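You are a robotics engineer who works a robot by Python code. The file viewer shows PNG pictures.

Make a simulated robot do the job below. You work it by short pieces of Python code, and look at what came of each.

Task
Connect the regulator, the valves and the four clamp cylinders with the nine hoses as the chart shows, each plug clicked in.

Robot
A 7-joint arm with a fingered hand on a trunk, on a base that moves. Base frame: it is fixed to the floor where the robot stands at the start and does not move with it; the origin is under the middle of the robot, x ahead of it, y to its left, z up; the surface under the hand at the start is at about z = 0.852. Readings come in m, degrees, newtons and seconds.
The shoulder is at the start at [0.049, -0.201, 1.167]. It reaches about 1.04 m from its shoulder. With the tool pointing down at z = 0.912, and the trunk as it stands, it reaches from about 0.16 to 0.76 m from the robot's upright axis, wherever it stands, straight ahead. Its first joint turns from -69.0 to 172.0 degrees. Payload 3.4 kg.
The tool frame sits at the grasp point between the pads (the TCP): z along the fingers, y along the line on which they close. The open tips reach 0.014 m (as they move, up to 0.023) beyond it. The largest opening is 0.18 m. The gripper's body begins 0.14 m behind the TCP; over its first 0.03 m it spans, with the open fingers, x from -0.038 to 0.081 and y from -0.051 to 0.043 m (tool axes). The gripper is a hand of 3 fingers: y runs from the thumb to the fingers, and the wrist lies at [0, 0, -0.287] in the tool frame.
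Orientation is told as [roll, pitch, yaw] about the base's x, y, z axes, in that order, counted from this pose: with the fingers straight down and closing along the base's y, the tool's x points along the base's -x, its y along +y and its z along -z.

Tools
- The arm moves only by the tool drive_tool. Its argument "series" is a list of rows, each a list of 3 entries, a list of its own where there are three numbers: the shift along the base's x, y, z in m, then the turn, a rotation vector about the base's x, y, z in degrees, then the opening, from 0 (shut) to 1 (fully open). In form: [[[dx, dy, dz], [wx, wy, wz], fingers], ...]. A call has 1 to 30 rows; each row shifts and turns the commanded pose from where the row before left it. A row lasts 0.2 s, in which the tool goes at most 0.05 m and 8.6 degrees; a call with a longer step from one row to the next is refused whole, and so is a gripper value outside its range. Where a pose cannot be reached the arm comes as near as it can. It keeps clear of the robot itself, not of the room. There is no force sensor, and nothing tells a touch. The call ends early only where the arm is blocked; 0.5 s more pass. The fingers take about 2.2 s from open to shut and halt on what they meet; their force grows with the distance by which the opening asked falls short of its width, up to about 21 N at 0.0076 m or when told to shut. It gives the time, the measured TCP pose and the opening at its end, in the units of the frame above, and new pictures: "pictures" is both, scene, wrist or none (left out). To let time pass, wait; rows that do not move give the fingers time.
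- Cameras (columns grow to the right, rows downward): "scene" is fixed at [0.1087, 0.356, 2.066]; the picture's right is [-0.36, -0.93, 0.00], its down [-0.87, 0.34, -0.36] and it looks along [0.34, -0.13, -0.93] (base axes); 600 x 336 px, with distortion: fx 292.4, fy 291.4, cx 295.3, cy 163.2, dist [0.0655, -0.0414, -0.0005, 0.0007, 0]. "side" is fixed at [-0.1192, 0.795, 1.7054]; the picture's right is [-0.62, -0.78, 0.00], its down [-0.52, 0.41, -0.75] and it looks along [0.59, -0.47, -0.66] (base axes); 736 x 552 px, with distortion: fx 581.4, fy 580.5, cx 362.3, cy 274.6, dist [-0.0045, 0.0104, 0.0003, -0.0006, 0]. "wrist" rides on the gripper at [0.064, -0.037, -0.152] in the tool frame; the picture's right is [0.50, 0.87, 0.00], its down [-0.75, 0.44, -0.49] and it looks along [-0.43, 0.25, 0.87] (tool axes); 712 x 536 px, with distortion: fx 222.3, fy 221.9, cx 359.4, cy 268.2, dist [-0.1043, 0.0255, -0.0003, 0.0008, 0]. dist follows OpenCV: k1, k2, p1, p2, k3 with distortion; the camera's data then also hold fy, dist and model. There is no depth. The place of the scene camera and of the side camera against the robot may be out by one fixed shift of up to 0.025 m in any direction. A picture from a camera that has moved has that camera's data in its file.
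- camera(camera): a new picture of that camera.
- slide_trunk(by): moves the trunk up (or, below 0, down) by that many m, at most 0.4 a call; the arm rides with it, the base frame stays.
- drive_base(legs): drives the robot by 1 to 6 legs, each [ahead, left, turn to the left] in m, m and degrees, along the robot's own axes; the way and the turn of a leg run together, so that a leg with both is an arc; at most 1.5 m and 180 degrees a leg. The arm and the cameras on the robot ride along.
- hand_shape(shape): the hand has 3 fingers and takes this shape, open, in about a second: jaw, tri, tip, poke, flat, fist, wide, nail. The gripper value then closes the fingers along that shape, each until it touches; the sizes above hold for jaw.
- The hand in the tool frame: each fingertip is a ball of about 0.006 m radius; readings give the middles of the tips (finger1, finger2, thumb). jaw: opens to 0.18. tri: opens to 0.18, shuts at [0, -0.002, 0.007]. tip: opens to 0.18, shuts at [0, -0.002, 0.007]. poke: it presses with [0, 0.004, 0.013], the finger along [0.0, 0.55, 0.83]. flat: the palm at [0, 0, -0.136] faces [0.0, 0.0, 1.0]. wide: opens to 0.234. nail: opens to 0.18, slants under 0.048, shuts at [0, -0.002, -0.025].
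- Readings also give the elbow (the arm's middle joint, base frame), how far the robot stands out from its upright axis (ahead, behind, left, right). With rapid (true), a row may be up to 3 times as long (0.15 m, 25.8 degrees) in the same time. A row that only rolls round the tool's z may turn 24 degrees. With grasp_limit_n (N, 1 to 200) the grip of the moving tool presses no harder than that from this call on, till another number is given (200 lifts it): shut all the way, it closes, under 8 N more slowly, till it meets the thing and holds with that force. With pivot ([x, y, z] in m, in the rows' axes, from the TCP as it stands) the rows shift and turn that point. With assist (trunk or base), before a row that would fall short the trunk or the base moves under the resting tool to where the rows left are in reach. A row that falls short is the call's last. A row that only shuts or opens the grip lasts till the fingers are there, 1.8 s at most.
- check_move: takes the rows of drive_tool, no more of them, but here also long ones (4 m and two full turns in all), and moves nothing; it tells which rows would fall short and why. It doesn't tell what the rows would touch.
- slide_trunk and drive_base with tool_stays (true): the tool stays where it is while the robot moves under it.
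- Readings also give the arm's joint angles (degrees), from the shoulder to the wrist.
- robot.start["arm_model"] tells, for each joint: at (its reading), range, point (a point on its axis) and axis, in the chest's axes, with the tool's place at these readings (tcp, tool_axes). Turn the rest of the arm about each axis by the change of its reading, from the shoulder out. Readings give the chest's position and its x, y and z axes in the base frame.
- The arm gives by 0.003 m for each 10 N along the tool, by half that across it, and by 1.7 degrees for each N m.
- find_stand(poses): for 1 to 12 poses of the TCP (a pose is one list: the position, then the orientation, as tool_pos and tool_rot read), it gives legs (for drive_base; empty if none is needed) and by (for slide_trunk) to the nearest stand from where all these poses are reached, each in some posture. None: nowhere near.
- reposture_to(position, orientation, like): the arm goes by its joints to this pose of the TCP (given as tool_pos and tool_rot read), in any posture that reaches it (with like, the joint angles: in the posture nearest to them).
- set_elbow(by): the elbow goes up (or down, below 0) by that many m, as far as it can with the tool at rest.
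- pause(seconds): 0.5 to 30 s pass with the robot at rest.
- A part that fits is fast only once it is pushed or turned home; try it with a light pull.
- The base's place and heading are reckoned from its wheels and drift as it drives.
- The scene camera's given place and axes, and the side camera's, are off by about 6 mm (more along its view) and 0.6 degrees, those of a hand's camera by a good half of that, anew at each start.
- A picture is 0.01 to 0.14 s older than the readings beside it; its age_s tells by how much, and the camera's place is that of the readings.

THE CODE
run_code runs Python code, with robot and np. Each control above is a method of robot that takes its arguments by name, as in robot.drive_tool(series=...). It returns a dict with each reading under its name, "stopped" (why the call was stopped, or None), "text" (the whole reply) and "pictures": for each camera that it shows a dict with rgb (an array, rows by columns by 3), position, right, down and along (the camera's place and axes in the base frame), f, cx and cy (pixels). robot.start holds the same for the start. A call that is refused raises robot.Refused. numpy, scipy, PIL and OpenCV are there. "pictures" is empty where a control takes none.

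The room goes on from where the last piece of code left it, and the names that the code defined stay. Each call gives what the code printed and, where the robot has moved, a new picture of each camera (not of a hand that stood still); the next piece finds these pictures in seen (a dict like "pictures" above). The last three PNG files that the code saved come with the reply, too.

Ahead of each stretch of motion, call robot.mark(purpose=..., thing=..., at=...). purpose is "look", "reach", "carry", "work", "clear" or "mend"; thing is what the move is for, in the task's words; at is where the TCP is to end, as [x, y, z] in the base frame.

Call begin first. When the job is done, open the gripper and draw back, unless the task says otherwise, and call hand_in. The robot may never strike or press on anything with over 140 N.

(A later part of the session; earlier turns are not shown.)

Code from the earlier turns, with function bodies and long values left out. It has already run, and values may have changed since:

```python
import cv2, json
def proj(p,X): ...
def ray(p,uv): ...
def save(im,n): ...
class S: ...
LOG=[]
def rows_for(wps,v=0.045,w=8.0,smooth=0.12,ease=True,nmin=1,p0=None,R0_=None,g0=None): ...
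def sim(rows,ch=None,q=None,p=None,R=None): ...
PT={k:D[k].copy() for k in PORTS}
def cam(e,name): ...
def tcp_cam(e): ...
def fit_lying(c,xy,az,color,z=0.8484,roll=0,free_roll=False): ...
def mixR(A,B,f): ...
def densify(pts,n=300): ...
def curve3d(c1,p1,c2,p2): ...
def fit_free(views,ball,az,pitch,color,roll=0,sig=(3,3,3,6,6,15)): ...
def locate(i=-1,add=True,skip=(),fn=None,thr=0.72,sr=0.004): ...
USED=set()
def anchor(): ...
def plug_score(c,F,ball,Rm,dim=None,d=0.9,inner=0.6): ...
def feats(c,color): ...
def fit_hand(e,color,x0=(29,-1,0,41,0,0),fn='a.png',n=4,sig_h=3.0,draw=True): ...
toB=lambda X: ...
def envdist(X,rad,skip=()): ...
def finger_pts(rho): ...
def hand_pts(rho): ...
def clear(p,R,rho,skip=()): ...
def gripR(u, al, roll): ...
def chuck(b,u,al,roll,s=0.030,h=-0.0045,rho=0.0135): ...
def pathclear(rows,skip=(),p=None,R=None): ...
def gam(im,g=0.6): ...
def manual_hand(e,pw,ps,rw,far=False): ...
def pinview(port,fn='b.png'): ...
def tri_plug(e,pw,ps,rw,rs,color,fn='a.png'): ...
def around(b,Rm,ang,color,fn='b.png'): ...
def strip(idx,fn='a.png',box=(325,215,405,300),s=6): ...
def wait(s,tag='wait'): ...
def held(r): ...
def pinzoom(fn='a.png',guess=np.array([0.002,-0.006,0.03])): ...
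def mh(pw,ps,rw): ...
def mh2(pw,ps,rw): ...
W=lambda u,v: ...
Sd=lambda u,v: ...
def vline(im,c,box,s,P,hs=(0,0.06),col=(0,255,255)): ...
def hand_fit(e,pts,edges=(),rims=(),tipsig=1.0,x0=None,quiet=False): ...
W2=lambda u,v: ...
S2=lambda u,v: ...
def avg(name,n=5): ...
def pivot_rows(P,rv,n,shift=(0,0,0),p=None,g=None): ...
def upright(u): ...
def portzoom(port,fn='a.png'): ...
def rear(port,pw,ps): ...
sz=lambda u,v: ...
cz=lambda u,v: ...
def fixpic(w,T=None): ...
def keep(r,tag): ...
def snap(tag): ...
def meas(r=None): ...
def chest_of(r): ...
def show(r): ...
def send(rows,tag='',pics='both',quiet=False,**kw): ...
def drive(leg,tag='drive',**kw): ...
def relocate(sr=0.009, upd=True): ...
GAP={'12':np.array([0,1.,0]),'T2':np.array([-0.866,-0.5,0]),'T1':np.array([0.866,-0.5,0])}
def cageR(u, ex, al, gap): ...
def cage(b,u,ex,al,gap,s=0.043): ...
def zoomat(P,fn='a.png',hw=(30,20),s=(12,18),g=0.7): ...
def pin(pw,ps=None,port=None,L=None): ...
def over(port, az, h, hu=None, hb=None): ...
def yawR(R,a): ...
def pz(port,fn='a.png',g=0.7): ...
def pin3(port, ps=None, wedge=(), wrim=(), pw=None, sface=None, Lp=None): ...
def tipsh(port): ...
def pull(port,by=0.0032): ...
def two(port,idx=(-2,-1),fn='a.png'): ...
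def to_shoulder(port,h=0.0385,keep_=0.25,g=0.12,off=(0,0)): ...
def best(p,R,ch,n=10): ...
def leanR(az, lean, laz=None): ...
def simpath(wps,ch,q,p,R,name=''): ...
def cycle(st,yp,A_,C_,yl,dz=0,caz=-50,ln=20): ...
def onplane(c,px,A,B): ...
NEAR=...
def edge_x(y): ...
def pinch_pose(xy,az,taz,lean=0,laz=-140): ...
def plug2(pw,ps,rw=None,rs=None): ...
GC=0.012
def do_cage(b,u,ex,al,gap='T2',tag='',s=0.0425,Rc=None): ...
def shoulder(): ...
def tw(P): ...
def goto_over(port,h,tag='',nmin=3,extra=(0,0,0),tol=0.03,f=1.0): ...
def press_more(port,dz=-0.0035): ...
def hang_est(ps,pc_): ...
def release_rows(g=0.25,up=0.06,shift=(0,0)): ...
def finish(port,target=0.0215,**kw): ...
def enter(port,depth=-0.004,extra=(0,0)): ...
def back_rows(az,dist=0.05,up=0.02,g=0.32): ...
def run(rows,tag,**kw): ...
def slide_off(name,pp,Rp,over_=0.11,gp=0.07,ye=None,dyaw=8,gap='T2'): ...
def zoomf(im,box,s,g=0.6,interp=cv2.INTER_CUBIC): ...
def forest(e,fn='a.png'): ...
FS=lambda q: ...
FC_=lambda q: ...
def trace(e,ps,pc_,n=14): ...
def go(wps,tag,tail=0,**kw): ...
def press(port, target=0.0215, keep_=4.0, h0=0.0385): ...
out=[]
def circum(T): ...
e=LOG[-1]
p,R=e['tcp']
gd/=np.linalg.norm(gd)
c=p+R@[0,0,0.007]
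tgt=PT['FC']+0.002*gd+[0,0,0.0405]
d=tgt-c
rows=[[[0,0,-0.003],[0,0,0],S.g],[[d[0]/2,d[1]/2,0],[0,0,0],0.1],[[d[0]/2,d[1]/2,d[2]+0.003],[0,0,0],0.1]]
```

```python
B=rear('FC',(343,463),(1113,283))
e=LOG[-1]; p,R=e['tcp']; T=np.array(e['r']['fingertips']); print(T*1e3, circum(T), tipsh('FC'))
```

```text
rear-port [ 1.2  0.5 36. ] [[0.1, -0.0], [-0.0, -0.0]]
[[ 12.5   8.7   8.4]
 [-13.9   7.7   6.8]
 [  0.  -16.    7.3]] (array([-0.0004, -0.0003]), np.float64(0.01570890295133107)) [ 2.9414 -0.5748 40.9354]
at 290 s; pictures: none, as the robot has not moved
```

```python
def press2(port,target=0.0215,keep_=0.0,h0=0.0405,off=(0,0),gl=0.075,loosen=True):
    # loosen, stand the hand upright and centred on the port; close at the plug's shoulder; press
    e=LOG[-1]; p,R=e['tcp']; c=p+R@[0,0,0.007]; rv=upright(R[:,2]); a=np.linalg.norm(rv); rv=rv*max(0,a-keep_)/a
    h0=max(h0,c[2]-PT[port][2]-0.001)
    sh=np.r_[PT[port][:2]+off-c[:2]-(S.p-p)[:2]*0.5,PT[port][2]+h0-(c[2]+S.p[2]-p[2])]; n=max(1,int(np.ceil(np.linalg.norm(rv)/5)))
    rows=pivot_rows(c,rv,n,shift=sh,p=p,g=gl)+[[[0,0,0],[0,0,0],gl]]
    send(rows,'upright '+port,quiet=True,pics='wrist'); locate(skip=(port,)); p,R=LOG[-1]['tcp']; c=tipsh(port)*1e-3; print('  upright: tips',(c*1e3).round(1),'z',R[:,2].round(3))
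    lat=np.array(off)-c[:2]; lat=lat*(np.linalg.norm(lat)>0.0007)*0.8
    rows=[[[lat[0],lat[1],0],[0,0,0],gl]]*int(np.any(lat!=0))+[[[0,0,0],[0,0,0],0.005]]
    dz=target-h0; n=max(2,int(np.ceil(-dz/0.004)))
    rows+=[[[-off[0]/n,-off[1]/n,dz/n],[0,0,0],0.005]]*n
    send(rows,'press '+port,quiet=True); locate(skip=(port,)); p,R=LOG[-1]['tcp']; S.defl=p[2]-S.p[2]; S.h0=tipsh(port)[2]
    T=np.array(S.r['fingertips']); cc,rr=circum(T); print('  pressed: tips',tipsh(port).round(1),'give %.1f mm'%(S.defl*1e3),'tips',(T*1e3).round(1).tolist(),'circ',(cc*1e3).round(1),round(rr*1e3,1)); return S.h0,S.defl
robot.mark(purpose='work',thing='press blue plug into FRONT CLOSE',at=(PT['FC']+[0,0,0.038]).tolist())
press2('FC',off=(0.0007,0.0003),gl=0.08); two('FC',idx=(-3,-1)); portzoom('FC','b.png')
```

```text
located with ['2B', '4A', 'BO', 'RO'] res 0.08 tcp-S.p [ 0.8 -1.9 -0.3] rot [ 0.09 -0.24  0.08]
  upright: tips [ 1.  -0.9 40.2] z [ 0.004  0.001 -1.   ]
  located with ['INL', '4A', 'BO'] res 0.11 tcp-S.p [ 1.8 -2.1 10. ] rot [ 0.12 -0.56  0.01]
  pressed: tips [ 1.  -0.4 31.5] give 10.0 mm tips [[7.7, 3.6, 7.8], [-8.8, 4.7, 6.9], [-0.7, -7.4, 7.2]] circ [-0.7  1.3] 8.7
  tips-port [[-6.3, -4.7, 30.6], [2.2, 9.5, 31.7], [7.5, -4.1, 31.4]]
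at 294 s; pictures: scene, wrist, side, a.png, b.png
```

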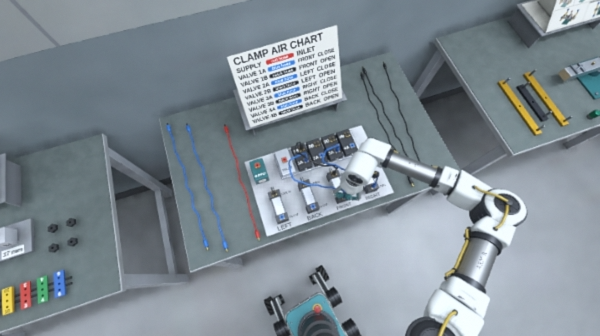

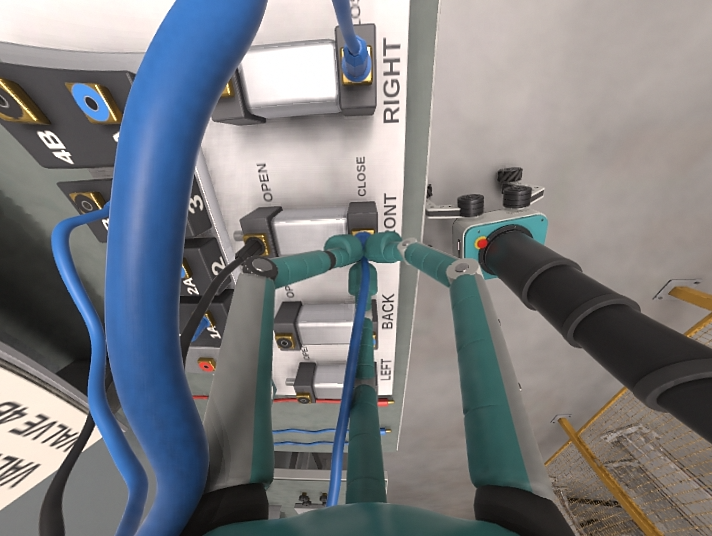

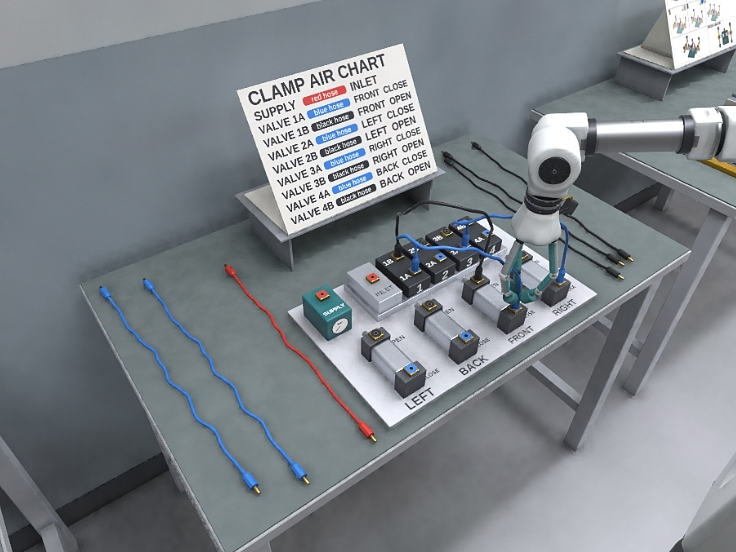

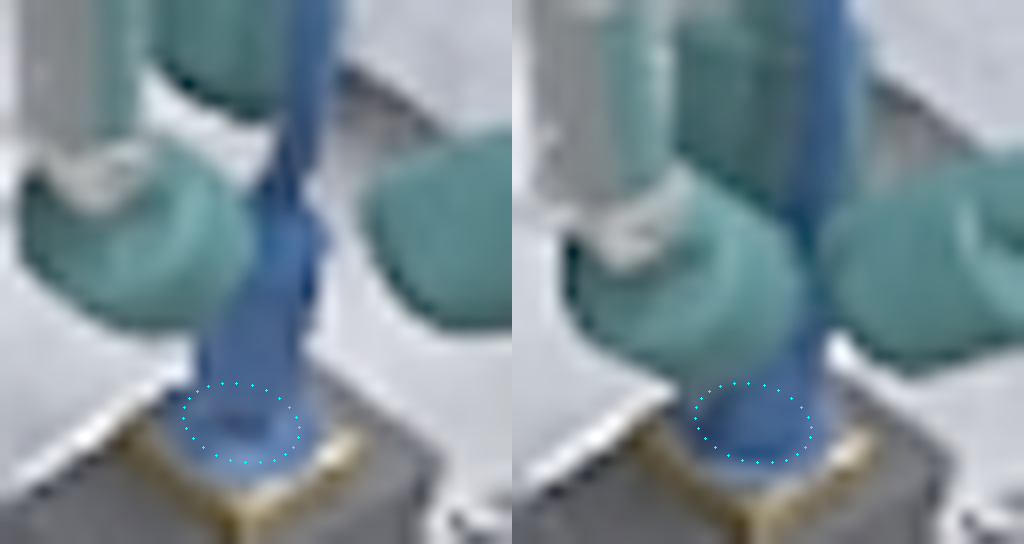

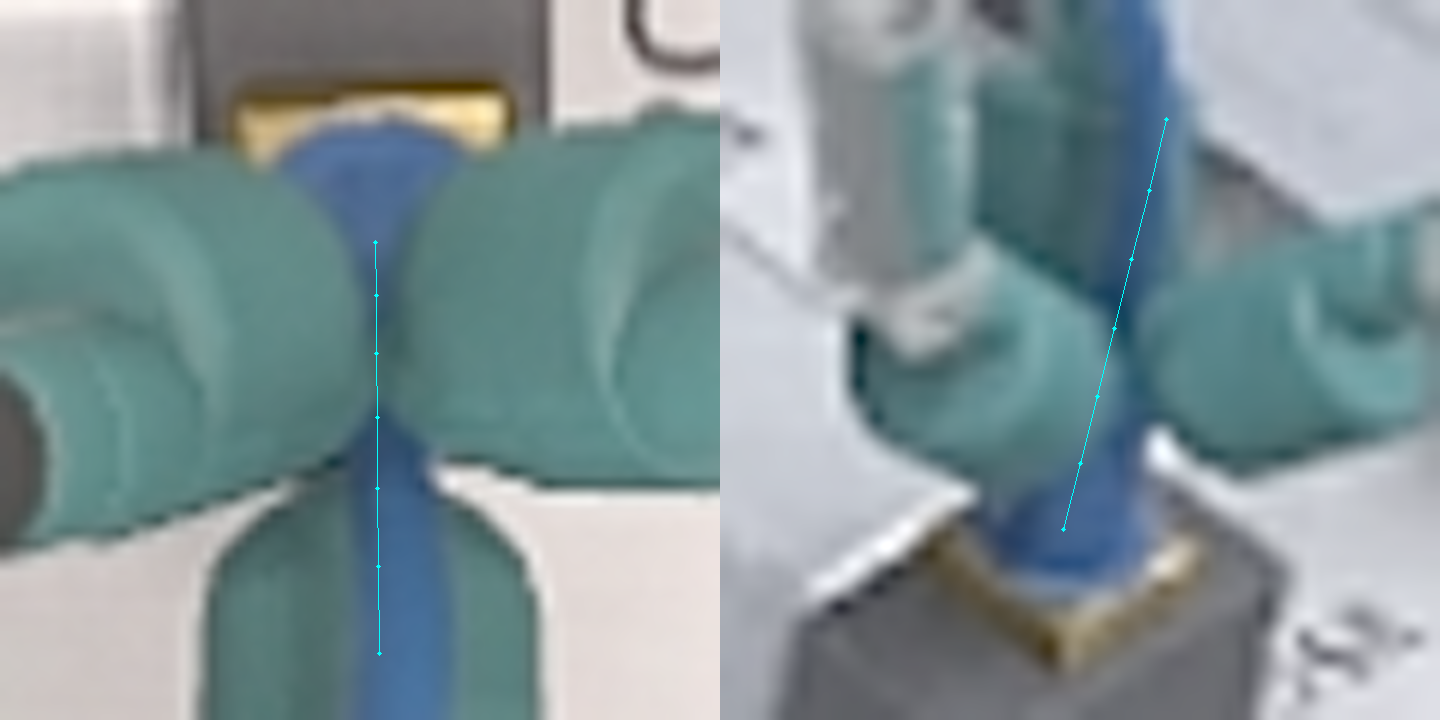

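```python
robot.mark(purpose='work',thing='light pull on the plug in FRONT CLOSE',at=(PT['FC']+[0,0,0.042]).tolist())
pull('FC',by=0.0045); two('FC')
```

```text
located with ['2B', '4A', 'LO', 'BO'] res 0.1 tcp-S.p [ 0.4 -2.  -0.9] rot [ 0.1  -0.27  0.11]
  pulled: tips [-0.3 -0.3 36.1] give -0.9 mm
at 296 s; pictures: scene, wrist, side, a.png
```

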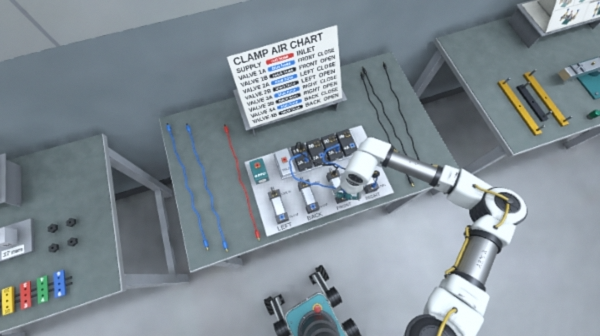

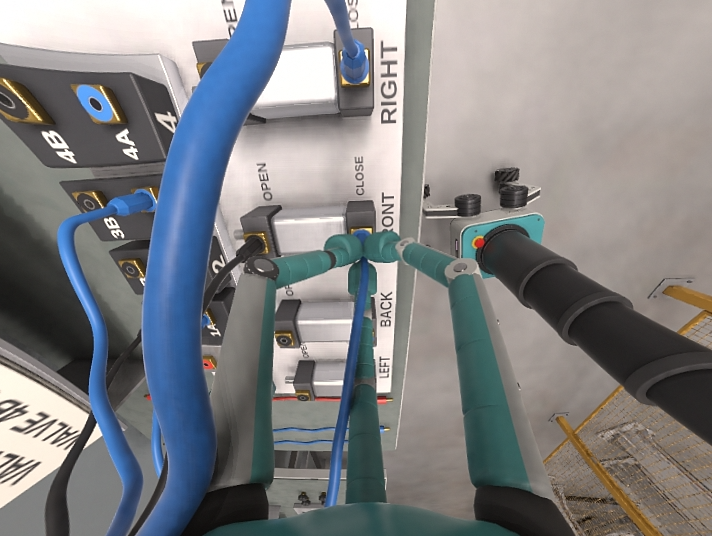

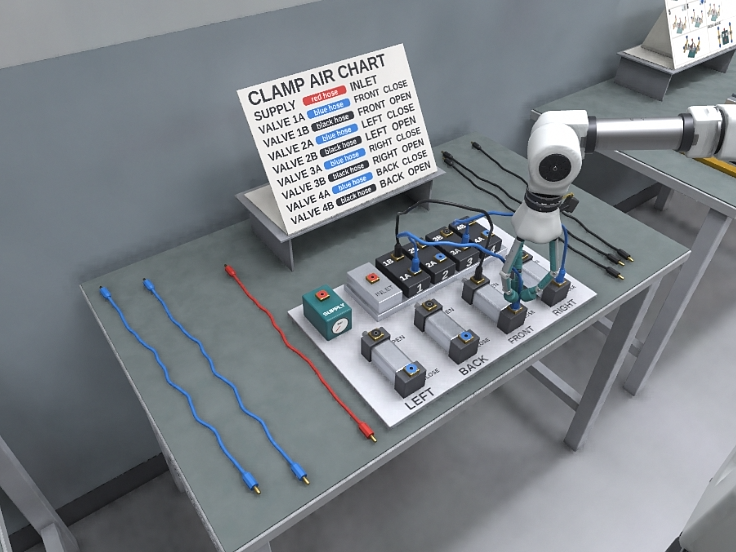

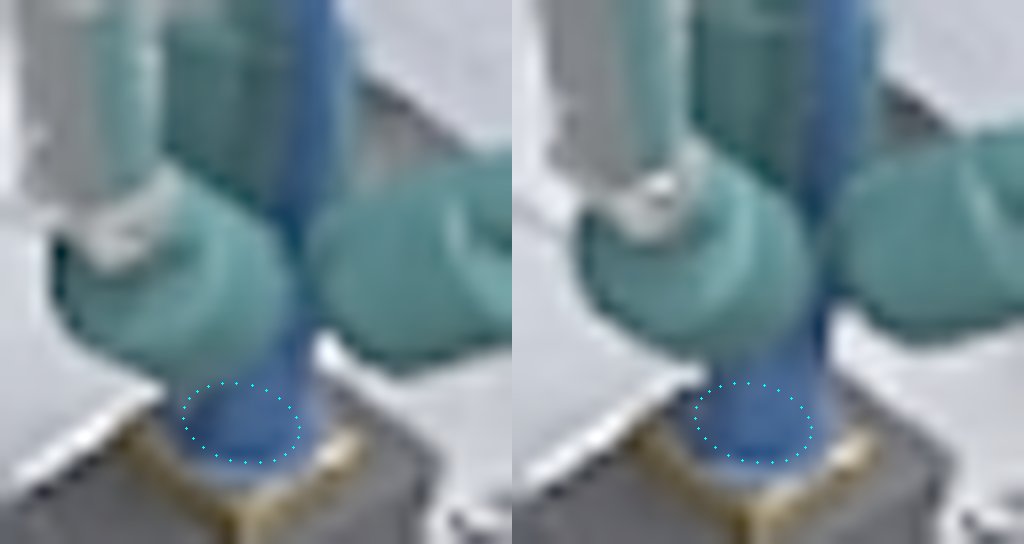

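```python
USED.add('FC'); print(NEAR)
xy=np.array([0.2985,0.582]); az=181
pp,Rp=pinch_pose(xy,az,-82)
rows,p1,w1=back_rows(195,0.06)
R0=S.R.copy()
wps=[w1,((0.215,0.16,1.0),yawR(R0,-8),0.25),((0.24,0.45,0.97),Rp,0.17),(pp+[-0.01,-0.02,0.05],Rp,0.17),(pp+[0,0,0.035],Rp,0.17,0.015)]
rr=rows+rows_for(wps,p0=p1,g0=0.32,smooth=0.1)
pathclear(rr); sim(rr); print(robot.check_move(series=rr[:30])['text'][:100])
```

```text
{'b1': ([0.3338, 0.5145], 172), 'b2': ([0.3405, 0.5458], 177), 'b3': ([0.2985, 0.582], 181), 'b4': ([0.3325, 0.6503], 182), 'r': ([0.2925, 0.451], 179)}
  least clearance 29.4 mm ('pFC', 48) row 0 of 21
sim n 21 q [  70.   -1.  -84.   62. -111.   86.  152.] worst 0.0001 margin 7 elbow [0.24 0.24 1.21]
every row is in reach
fingertips at the last pose, as now bent (base frame): [[0.318, 0.587, 0.88],
at 296 s; pictures: scene, wrist, side
```

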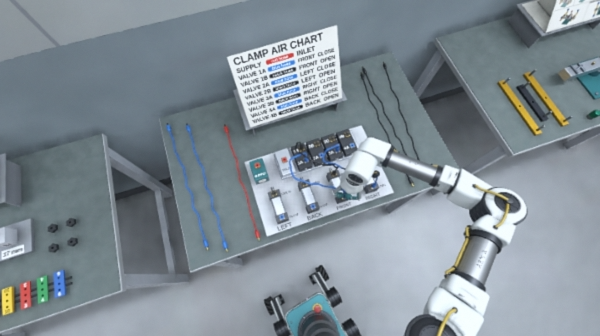

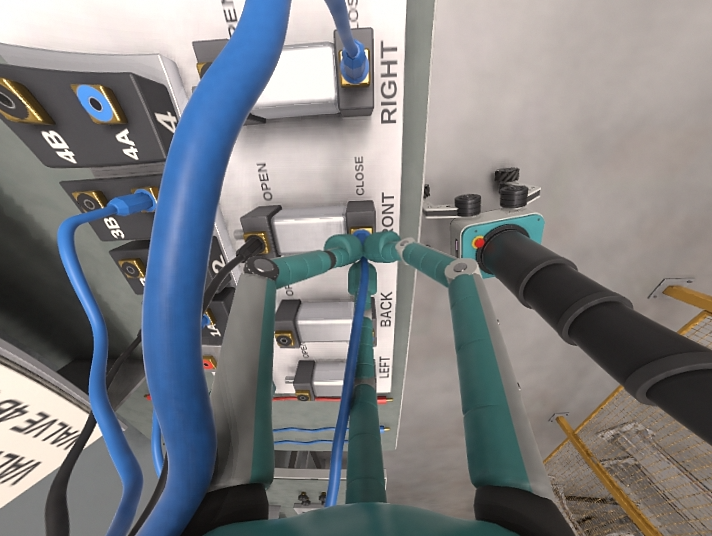

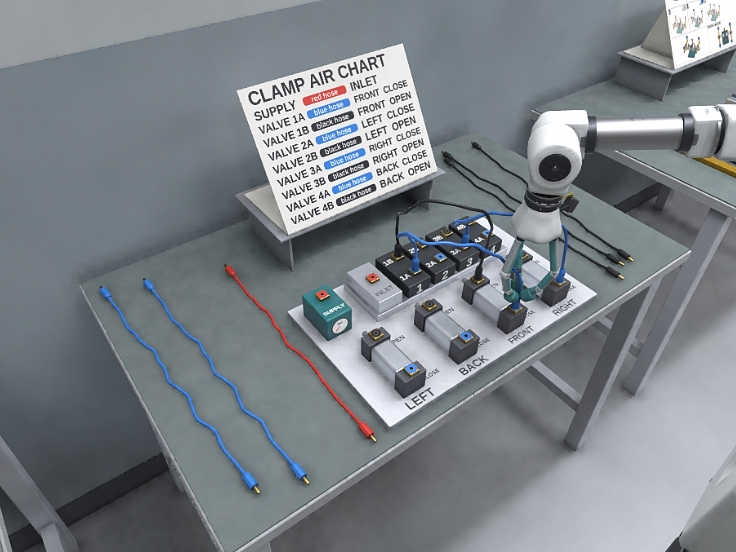

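```python
robot.mark(purpose='clear',thing='blue plug in FRONT CLOSE',at=w1[0].tolist())
send(rr[:5],'',pics=None,quiet=True)
robot.mark(purpose='reach',thing='near plug of the third blue hose',at=pp.tolist())
send(rr[5:],'above b3'); locate(); e=LOG[-1]
b,Rl,azl=fit_lying(e['cam'],xy,az,'b',z=0.8476); print(b,azl)
def showfit(b,Rl,fn='a.png'):
    e=LOG[-1]; c=e['cam']; m=proj(c,b-0.02*Rl[:,0])[0].astype(int); b_=(int(m[0]-45),int(m[1]-45),int(m[0]+45),int(m[1]+45)); im=zoomf(c['rgb'],b_,8,0.7)
    for s_ in (0,0.012,0.0245,0.042):
        q=np.round((proj(c,b-s_*Rl[:,0])[0]+.5-b_[:2])*8-.5).astype(int); cv2.circle(im,tuple(int(v) for v in q),3,(255,0,255),-1)
    save(im,fn)
showfit(b,Rl); forest(e,'b.png')
```

```text
t 301.5 stop None pos [0.322  0.5841 0.8887] err [-0.6 -1.3  0.1] rot [-0.2  0.1 55.4] w 0.0321 q [68, 0, -82, 64, -113, 88, 152] tips [[19.4, 11.2, 6.7], [-19.4, 11.1, 6.6], [0.1, -22.1, 6.5]]
  located: too few ports
[0.3003 0.582  0.8476] 181.82726164061648
at 302 s; pictures: scene, wrist, side, a.png, b.png
```

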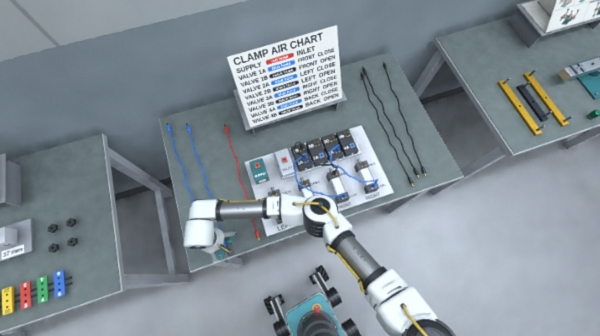

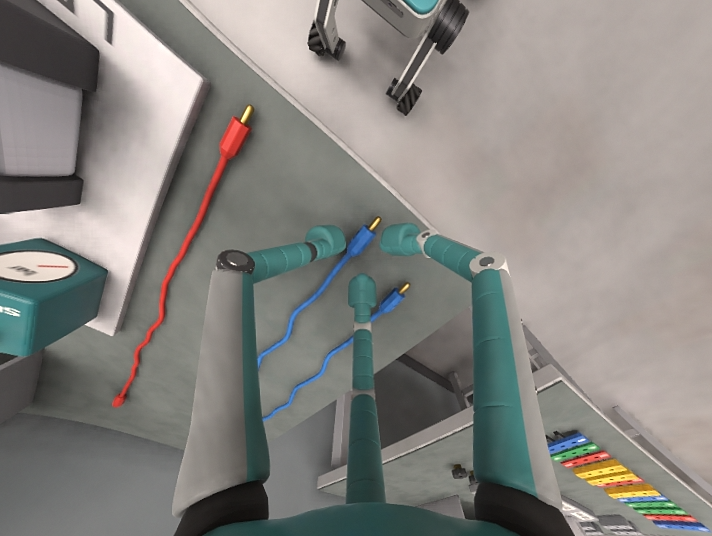

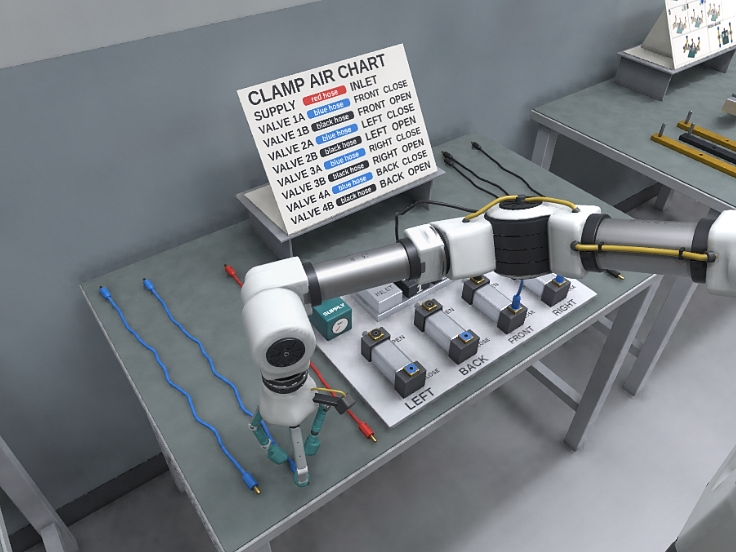

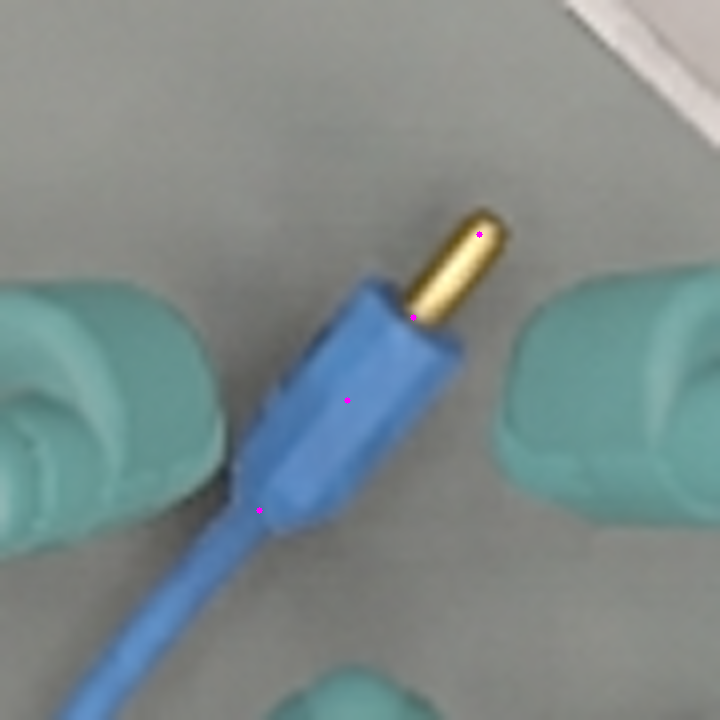

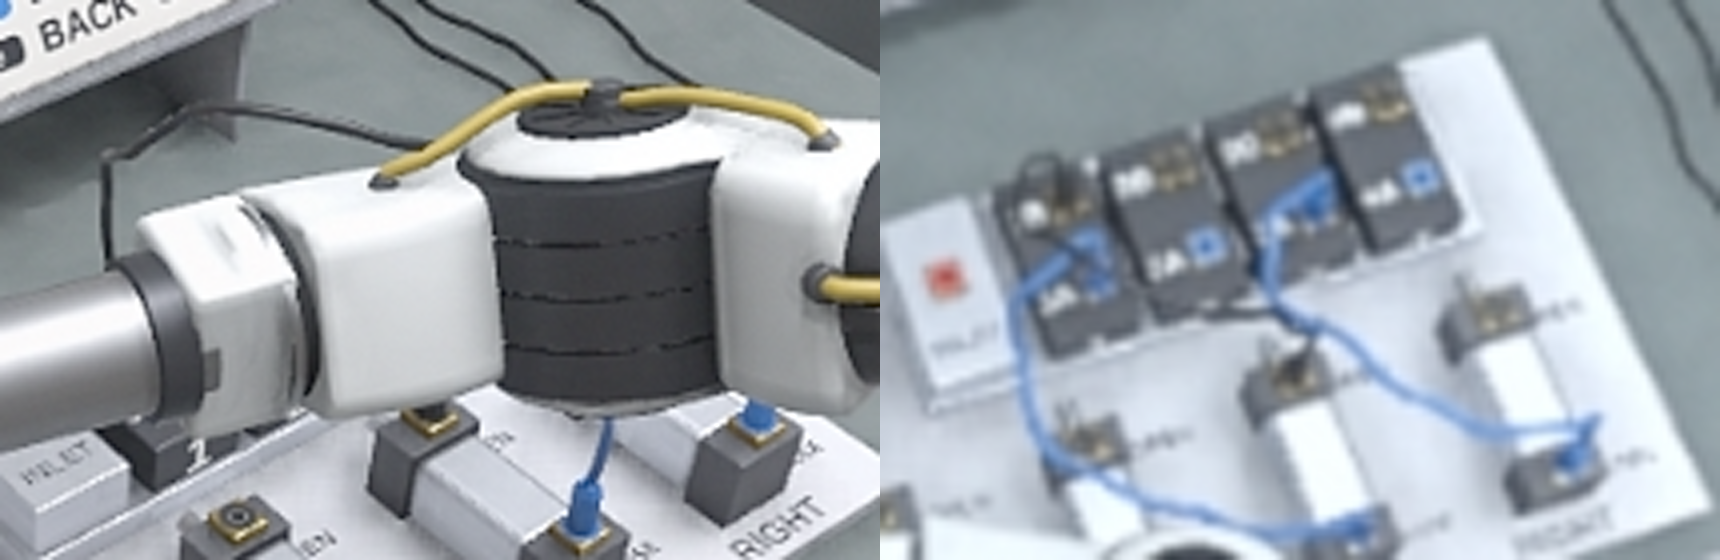

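```python
anchor(); pp,Rp=pinch_pose(b[:2],azl,-82)
robot.mark(purpose='reach',thing='near plug of the third blue hose',at=pp.tolist())
slide_off('b3',pp,Rp,over_=0.11,ye=0.54)
```

```text
t 303.8 stop None pos [0.3215 0.5882 0.852 ] err [-2.9  2.4 -1.6] rot [-0.1 -0.  55.4] w 0.0185 q [66, -1, -83, 61, -115, 84, 151] tips [[5.3, 6.3, 4.3], [-2.7, 5.3, 2.3], [-0.5, -12.0, 5.4]]
t 308.2 stop None pos [0.2078 0.538  0.8391] err [-1.7  3.  -1.4] rot [13.6 -0.  53.5] w 0.0362 q [61, 8, -85, 75, -104, 87, 134] tips [[21.6, 11.8, 7.0], [-21.1, 11.7, 7.6], [0.3, -24.1, 7.3]]
at 308 s; pictures: scene, wrist, side, a.png
```

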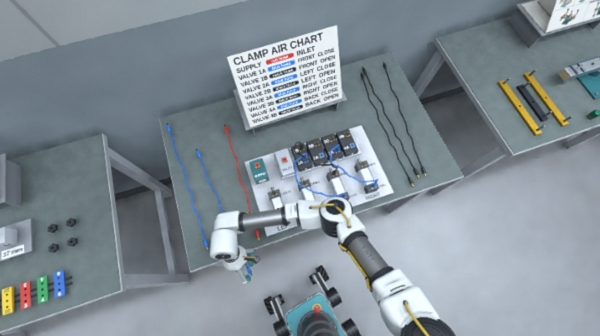

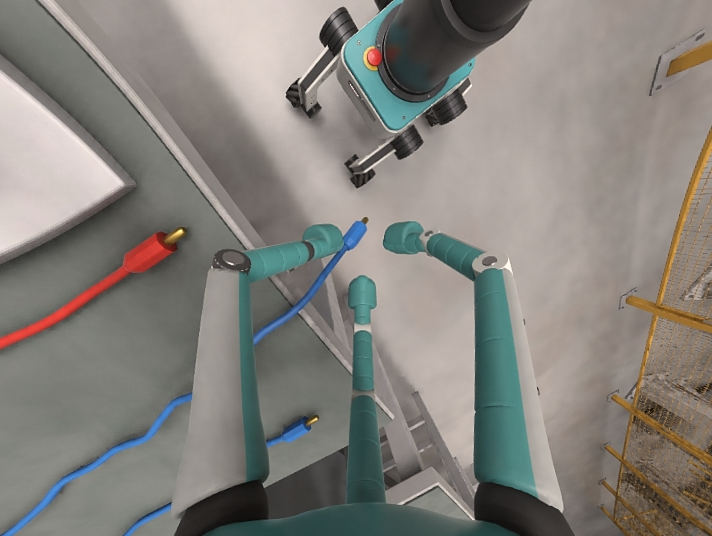

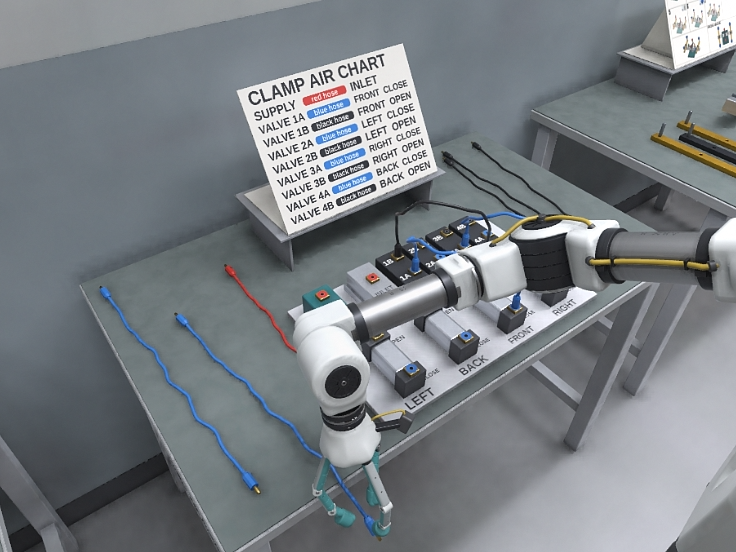

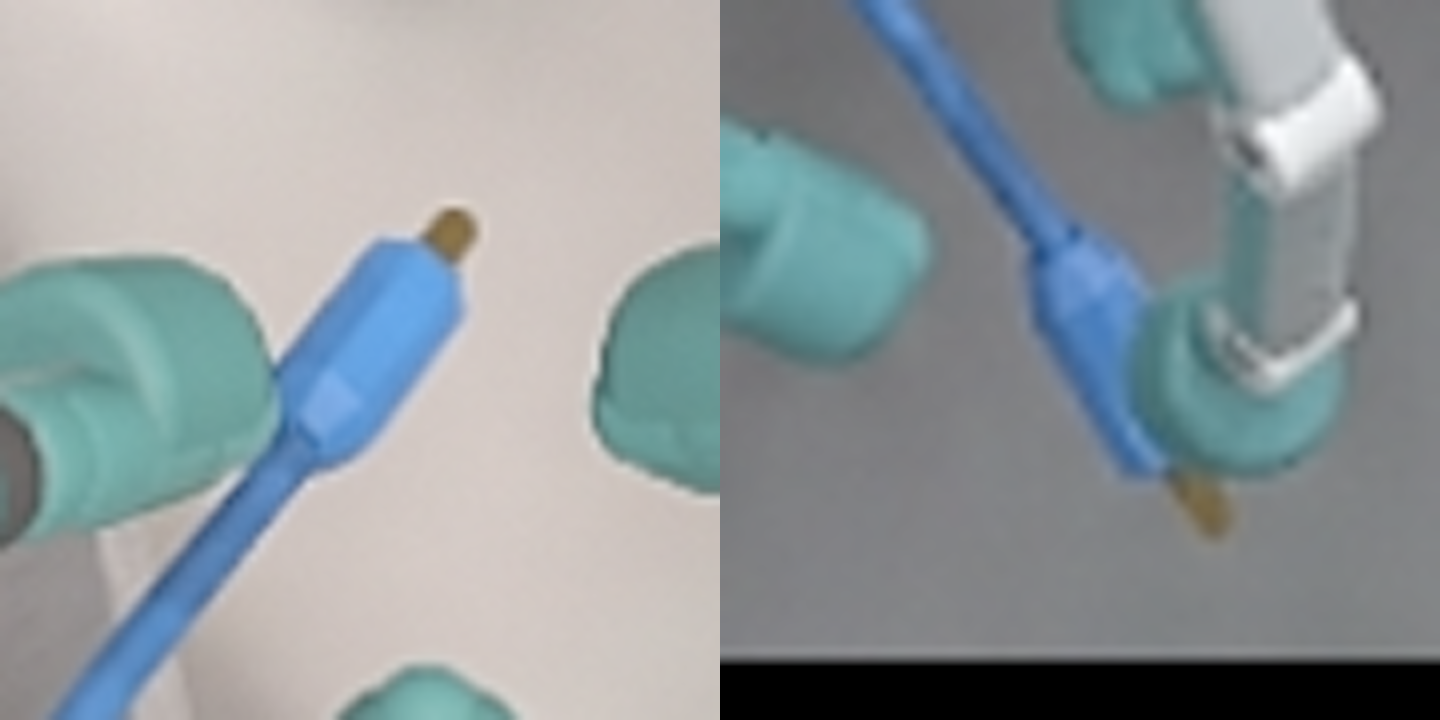

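```python
S.az0,S.pit0=180,45
bh,uh=plug2((454,230),(1212,517),rw=(297,440),rs=(1056,243))
print(np.linalg.norm(bh-S.p))
do_cage(bh,uh,[1,0,0],30,tag='b3'); pz(None)
```

```text
ball [0.1836 0.5304 0.7771] az 184 pitch 44 res [0.2, -0.2, -0.5, -0.4, -0.0, -0.3, -0.2, 0.3, 0.1, -0.0]
0.06862257139161677
  least clearance 15.0 mm ('table', 59) row 3 of 6
t 310.9 stop None pos [0.2154 0.5331 0.8113] err [-0.9 -0.1 -1.8] rot [15.3  4.1 52.9] w 0.0034 q [60, 4, -87, 66, -104, 88, 131] tips [[2.6, 1.3, 5.3], [-7.4, 4.9, 7.0], [0.7, -8.3, 7.5]]
  rho [4.4 8.2 7.9]
  predicted ball px [440 264]  predicted ball px [1178  519]
at 311 s; pictures: scene, wrist, side, a.png
```

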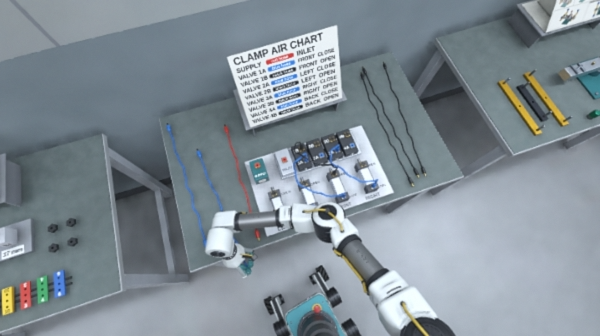

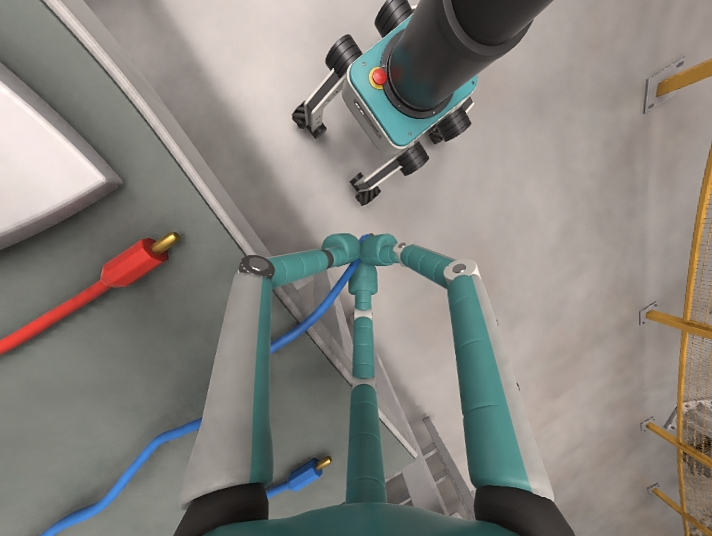

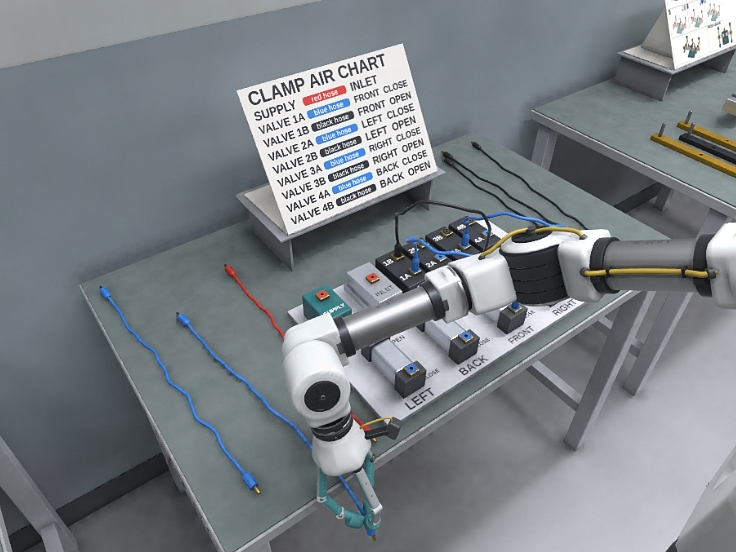

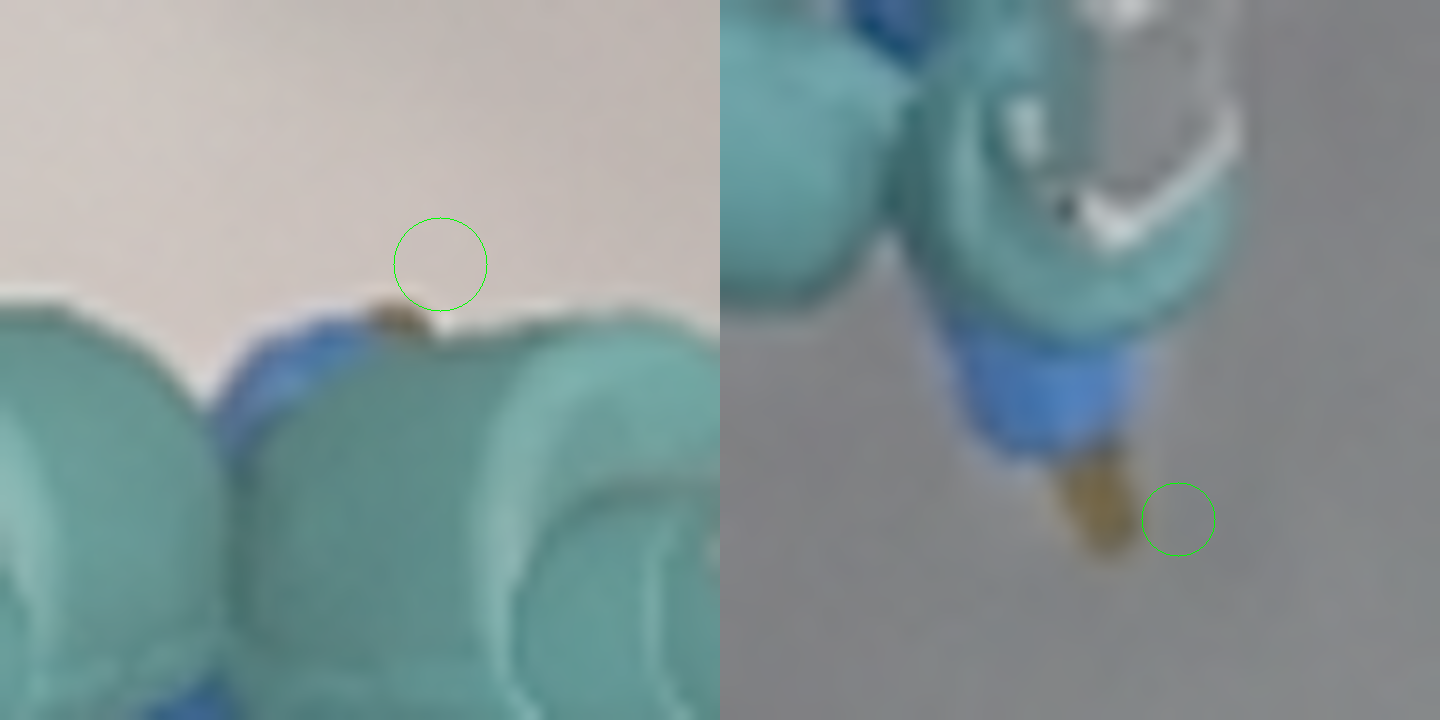

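```python
A=pin((396,346),(1107,526))
e=LOG[-1]; p,R=e['tcp']; T=np.array(e['r']['fingertips']); print(circum(T)); print('hose rear by earlier measure, tool frame',(R.T@(bh-0.042*uh-p)*1e3).round(1),'ball',(R.T@(bh-p)*1e3).round(1))
c=e['cam']; m=proj(c,p+R@[0,0,0.005])[0].astype(int); b_=(int(m[0]-30),int(m[1]-25),int(m[0]+30),int(m[1]+45)); im=zoomf(c['rgb'],b_,12,0.7)
for t in T:
    q=np.round((proj(c,p+R@t)[0]+.5-b_[:2])*12-.5).astype(int); cv2.circle(im,tuple(int(v) for v in q),3,(255,0,255),-1)
save(im,'b.png')
for i in (68,78,87,98): print(LOG[i]['tag'],(np.array(LOG[i]['r']['fingertips'])*1e3).round(1).tolist(),circum(LOG[i]['r']['fingertips']))
```

```text
hb [ 5.2  7.8 52. ] L 46.5 hu [0.126 0.175 0.976] alpha 12.5 res [[0.0, -0.1], [-0.1, -0.0]] axis [-0.462  0.02  -0.887] 
(array([-0.0043, -0.0023]), np.float64(0.007831679085890442))
hose rear by earlier measure, tool frame [-0.7  1.8  6. ] ball [17.5 12.3 42.3]
cage b1 [[5.3, 3.1, 6.5], [-8.0, 5.2, 8.1], [-0.1, -8.6, 7.1]] (array([-0.0021, -0.0006]), np.float64(0.008262917220739659))
cage b1b [[5.7, 3.8, 5.3], [-6.6, 4.3, 6.6], [-0.2, -8.4, 6.4]] (array([-0.0006, -0.0007]), np.float64(0.007752710413982126))
cage b2 [[6.2, 3.2, 6.0], [-7.3, 5.6, 6.8], [-0.3, -10.0, 7.0]] (array([-0.0015, -0.0012]), np.float64(0.008899889266919191))
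above FC [[4.9, 2.4, 6.2], [-6.4, 4.9, 6.4], [0.1, -9.1, 7.4]] (array([-0.0019, -0.0015]), np.float64(0.007841117365522655))
at 311 s; pictures: b.png
```

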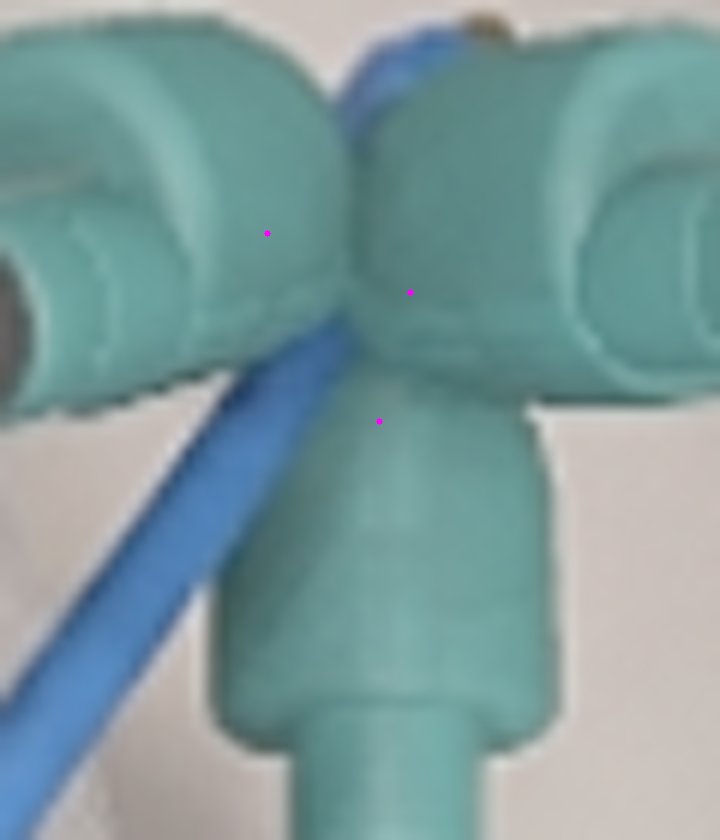

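```python
def report_cage():
    e=LOG[-1]; e['cam']=cam(e,'wrist'); e['tcp']=tcp_cam(e); T=np.array(e['r']['fingertips']); cc,rr=circum(T); print('  tips',(T*1e3).round(1).tolist(),'circ',(cc*1e3).round(1),round(rr*1e3,1))
e=LOG[-1]; p,R=e['tcp']; gd=R@GAP['T2']; gd/=np.linalg.norm(gd)
d=(bh-0.0445*uh+0.0008*gd)-(p+R@[0,0,0.007]); print(d*1e3)
robot.mark(purpose='mend',thing='grip the blue hose anew, centred',at=(p+d).tolist())
send([[[0,0,0],[0,0,0],0.1],[d.tolist(),[0,0,0],0.1],[[0,0,0],[0,0,0],0.1],[[0,0,0],[0,0,0],GC]],'cage b3 again'); report_cage(); pz(None)
```

```text
[2.5945 2.1108 2.423 ]
t 313.6 stop None pos [0.2173 0.5341 0.8136] err [-1.6 -1.2 -1.9] rot [15.3  4.1 52.9] w 0.0001 q [61, 3, -87, 65, -104, 89, 130] tips [[6.8, 3.0, 6.4], [-7.9, 7.8, 9.3], [-0.1, -6.3, 9.4]]
  tips [[6.8, 3.0, 6.4], [-7.9, 7.8, 9.3], [-0.1, -6.3, 9.4]] circ [-1.6  2.1] 8.5
  predicted ball px [426 301]  predicted ball px [1141  519]
at 314 s; pictures: scene, wrist, side, a.png
```

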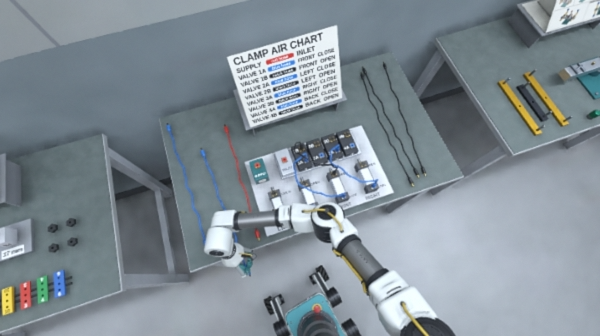

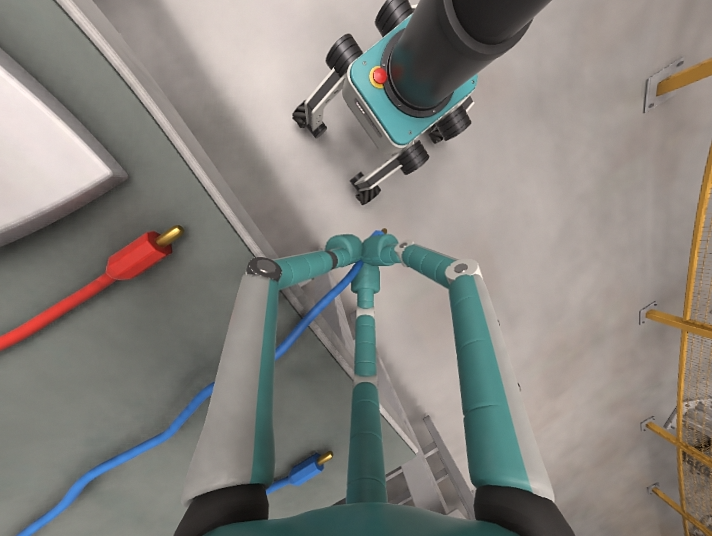

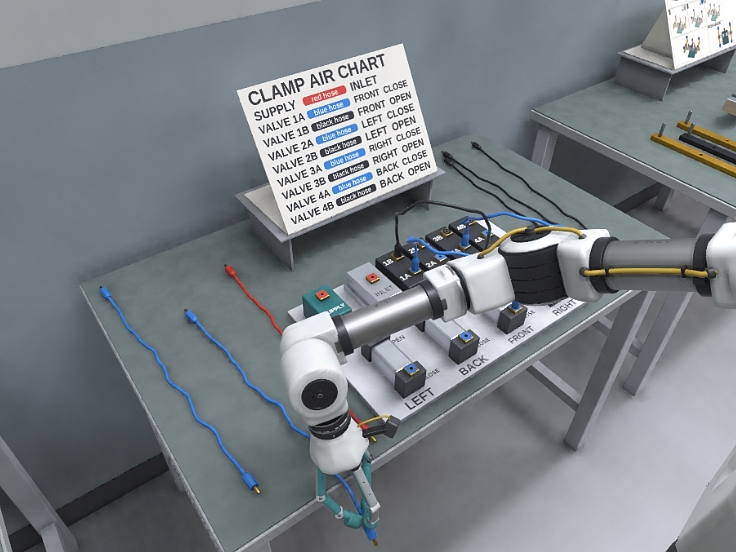

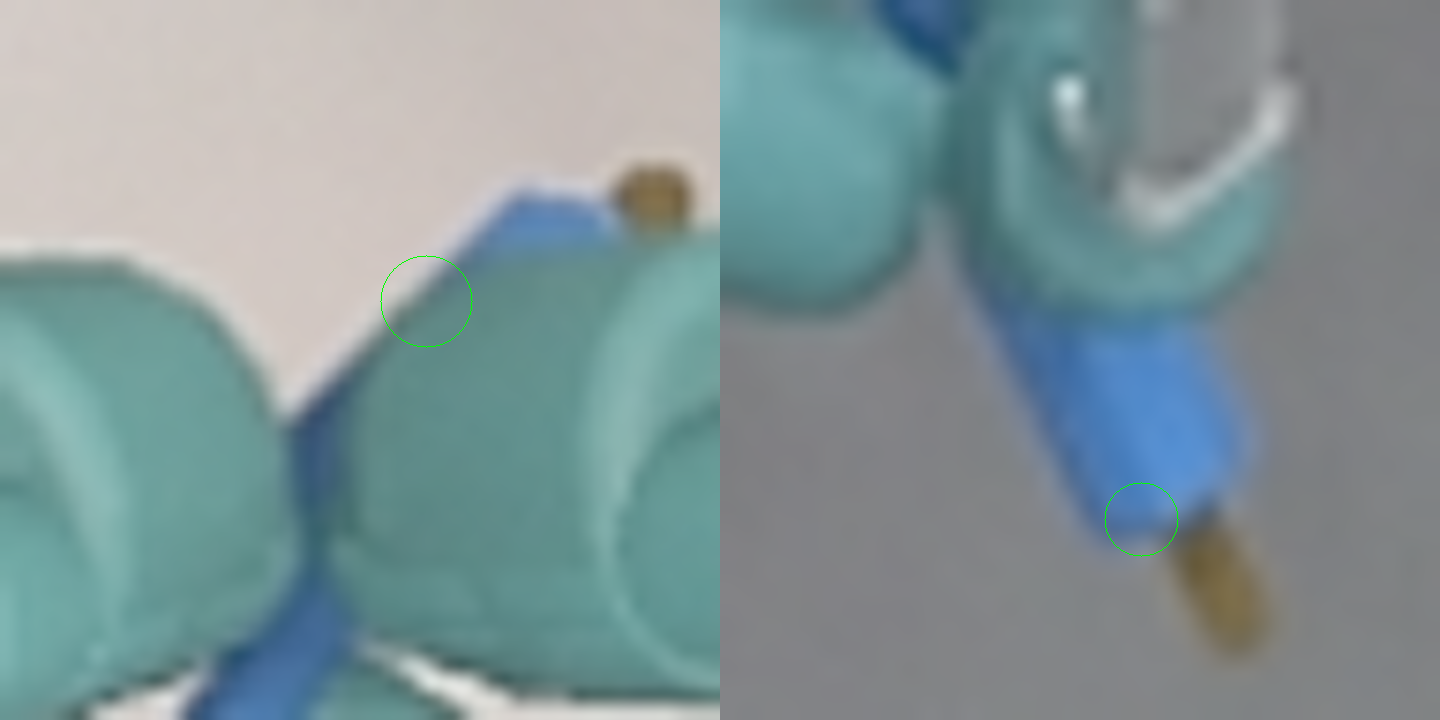

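```python
A=pin((655,200),(1237,625))
```

```text
hb [19.1 15.9 48.9] L 47.4 hu [0.406 0.319 0.856] alpha 31.1 res [[-0.2, 0.7], [0.4, 0.1]] axis [-0.73   0.019 -0.683]
at 314 s; pictures: none, as the robot has not moved
```

```python
cs=cam(LOG[-1],'scene')
for px in [(295,162),(295,173),(300,185),(315,192),(330,196)]:
    d=ray(cs,np.array(px,float))[0]; print(px,(cs['position']+d*(1.05-cs['position'][2])/d[2]).round(3))
def less(hu,al):
    v=np.r_[hu[:2],0]; v/=np.linalg.norm(v); return v*np.sin(np.radians(al))+np.array([0,0,np.cos(np.radians(al))])
hu=less(S.hu,20); hb=np.array([0,0,0.007])+S.L*less(S.hu,27)
pI,RI=over('LC',100,0.022,hu=hu,hb=hb)
R0=S.R.copy(); Pt=np.array([0.15,0.50,1.33]); Rt=leanR(0,15,tw(Pt))
wps=[((0.19,0.53,0.93),R0,None,0.035),(Pt,Rt),((0.13,0.40,1.24),leanR(55,8,tw(Pt))),((0.14,0.27,1.04),leanR(95,5,-20)),((0.25,0.28,1.01),mixR(leanR(100,0),RI,0.7)),(pI+[-0.02,-0.015,0.012],RI,None,0.03),(pI,RI,None,0.015)]
rr=rows_for(wps,smooth=0.08); pathclear(rr); sim(rr); print(len(rr),robot.check_move(series=rr[:30])['text'][:200])
for k in range(6,len(rr),4): sim(rr[:k])
```

```text
(295, 162) [0.478 0.222 1.05 ]
(295, 173) [0.438 0.238 1.05 ]
(300, 185) [0.389 0.238 1.05 ]
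(315, 192) [0.346 0.198 1.05 ]
(330, 196) [0.313 0.154 1.05 ]
  least clearance 26.8 mm ('table', 57) row 0 of 33
sim n 33 q [ 79.  38. -90.  82. -78.  86. -52.] worst 0.0001 margin 11 elbow [ 0.23 -0.    1.29]
33 every row is in reach
fingertips at the last pose, as now bent (base frame): [[0.298, 0.31, 0.989], [0.289, 0.304, 0.988], [0.292, 0.317, 0.989]]
sim n 6 q [ 80.   9. -85.  92. -91.  96. 138.] worst 0.0 margin 19 elbow [0.26 0.19 1.28]
sim n 10 q [102.  13. -81. 106. -79.  95. 123.] worst 0.0 margin 19 elbow [0.26 0.16 1.43]
sim n 14 q [115.  20. -74. 110. -70.  94.  95.] worst 0.0 margin 19 elbow [0.23 0.11 1.51]
sim n 18 q [109.  27. -75. 119. -70.  95.  65.] worst 0.0 margin 19 elbow [0.24 0.06 1.47]
sim n 22 q [ 98.  39. -79. 130. -77.  93.  30.] worst 0.0 margin 14 elbow [ 0.22 -0.01  1.4 ]
sim n 26 q [ 84.  54. -89. 127. -89.  87. -16.] worst 0.0 margin 11 elbow [ 0.17 -0.1   1.32]
sim n 30 q [ 80.  44. -89.  92. -79.  86. -47.] worst 0.0 margin 11 elbow [ 0.21 -0.04  1.29]
at 314 s; pictures: scene, wrist, side
```

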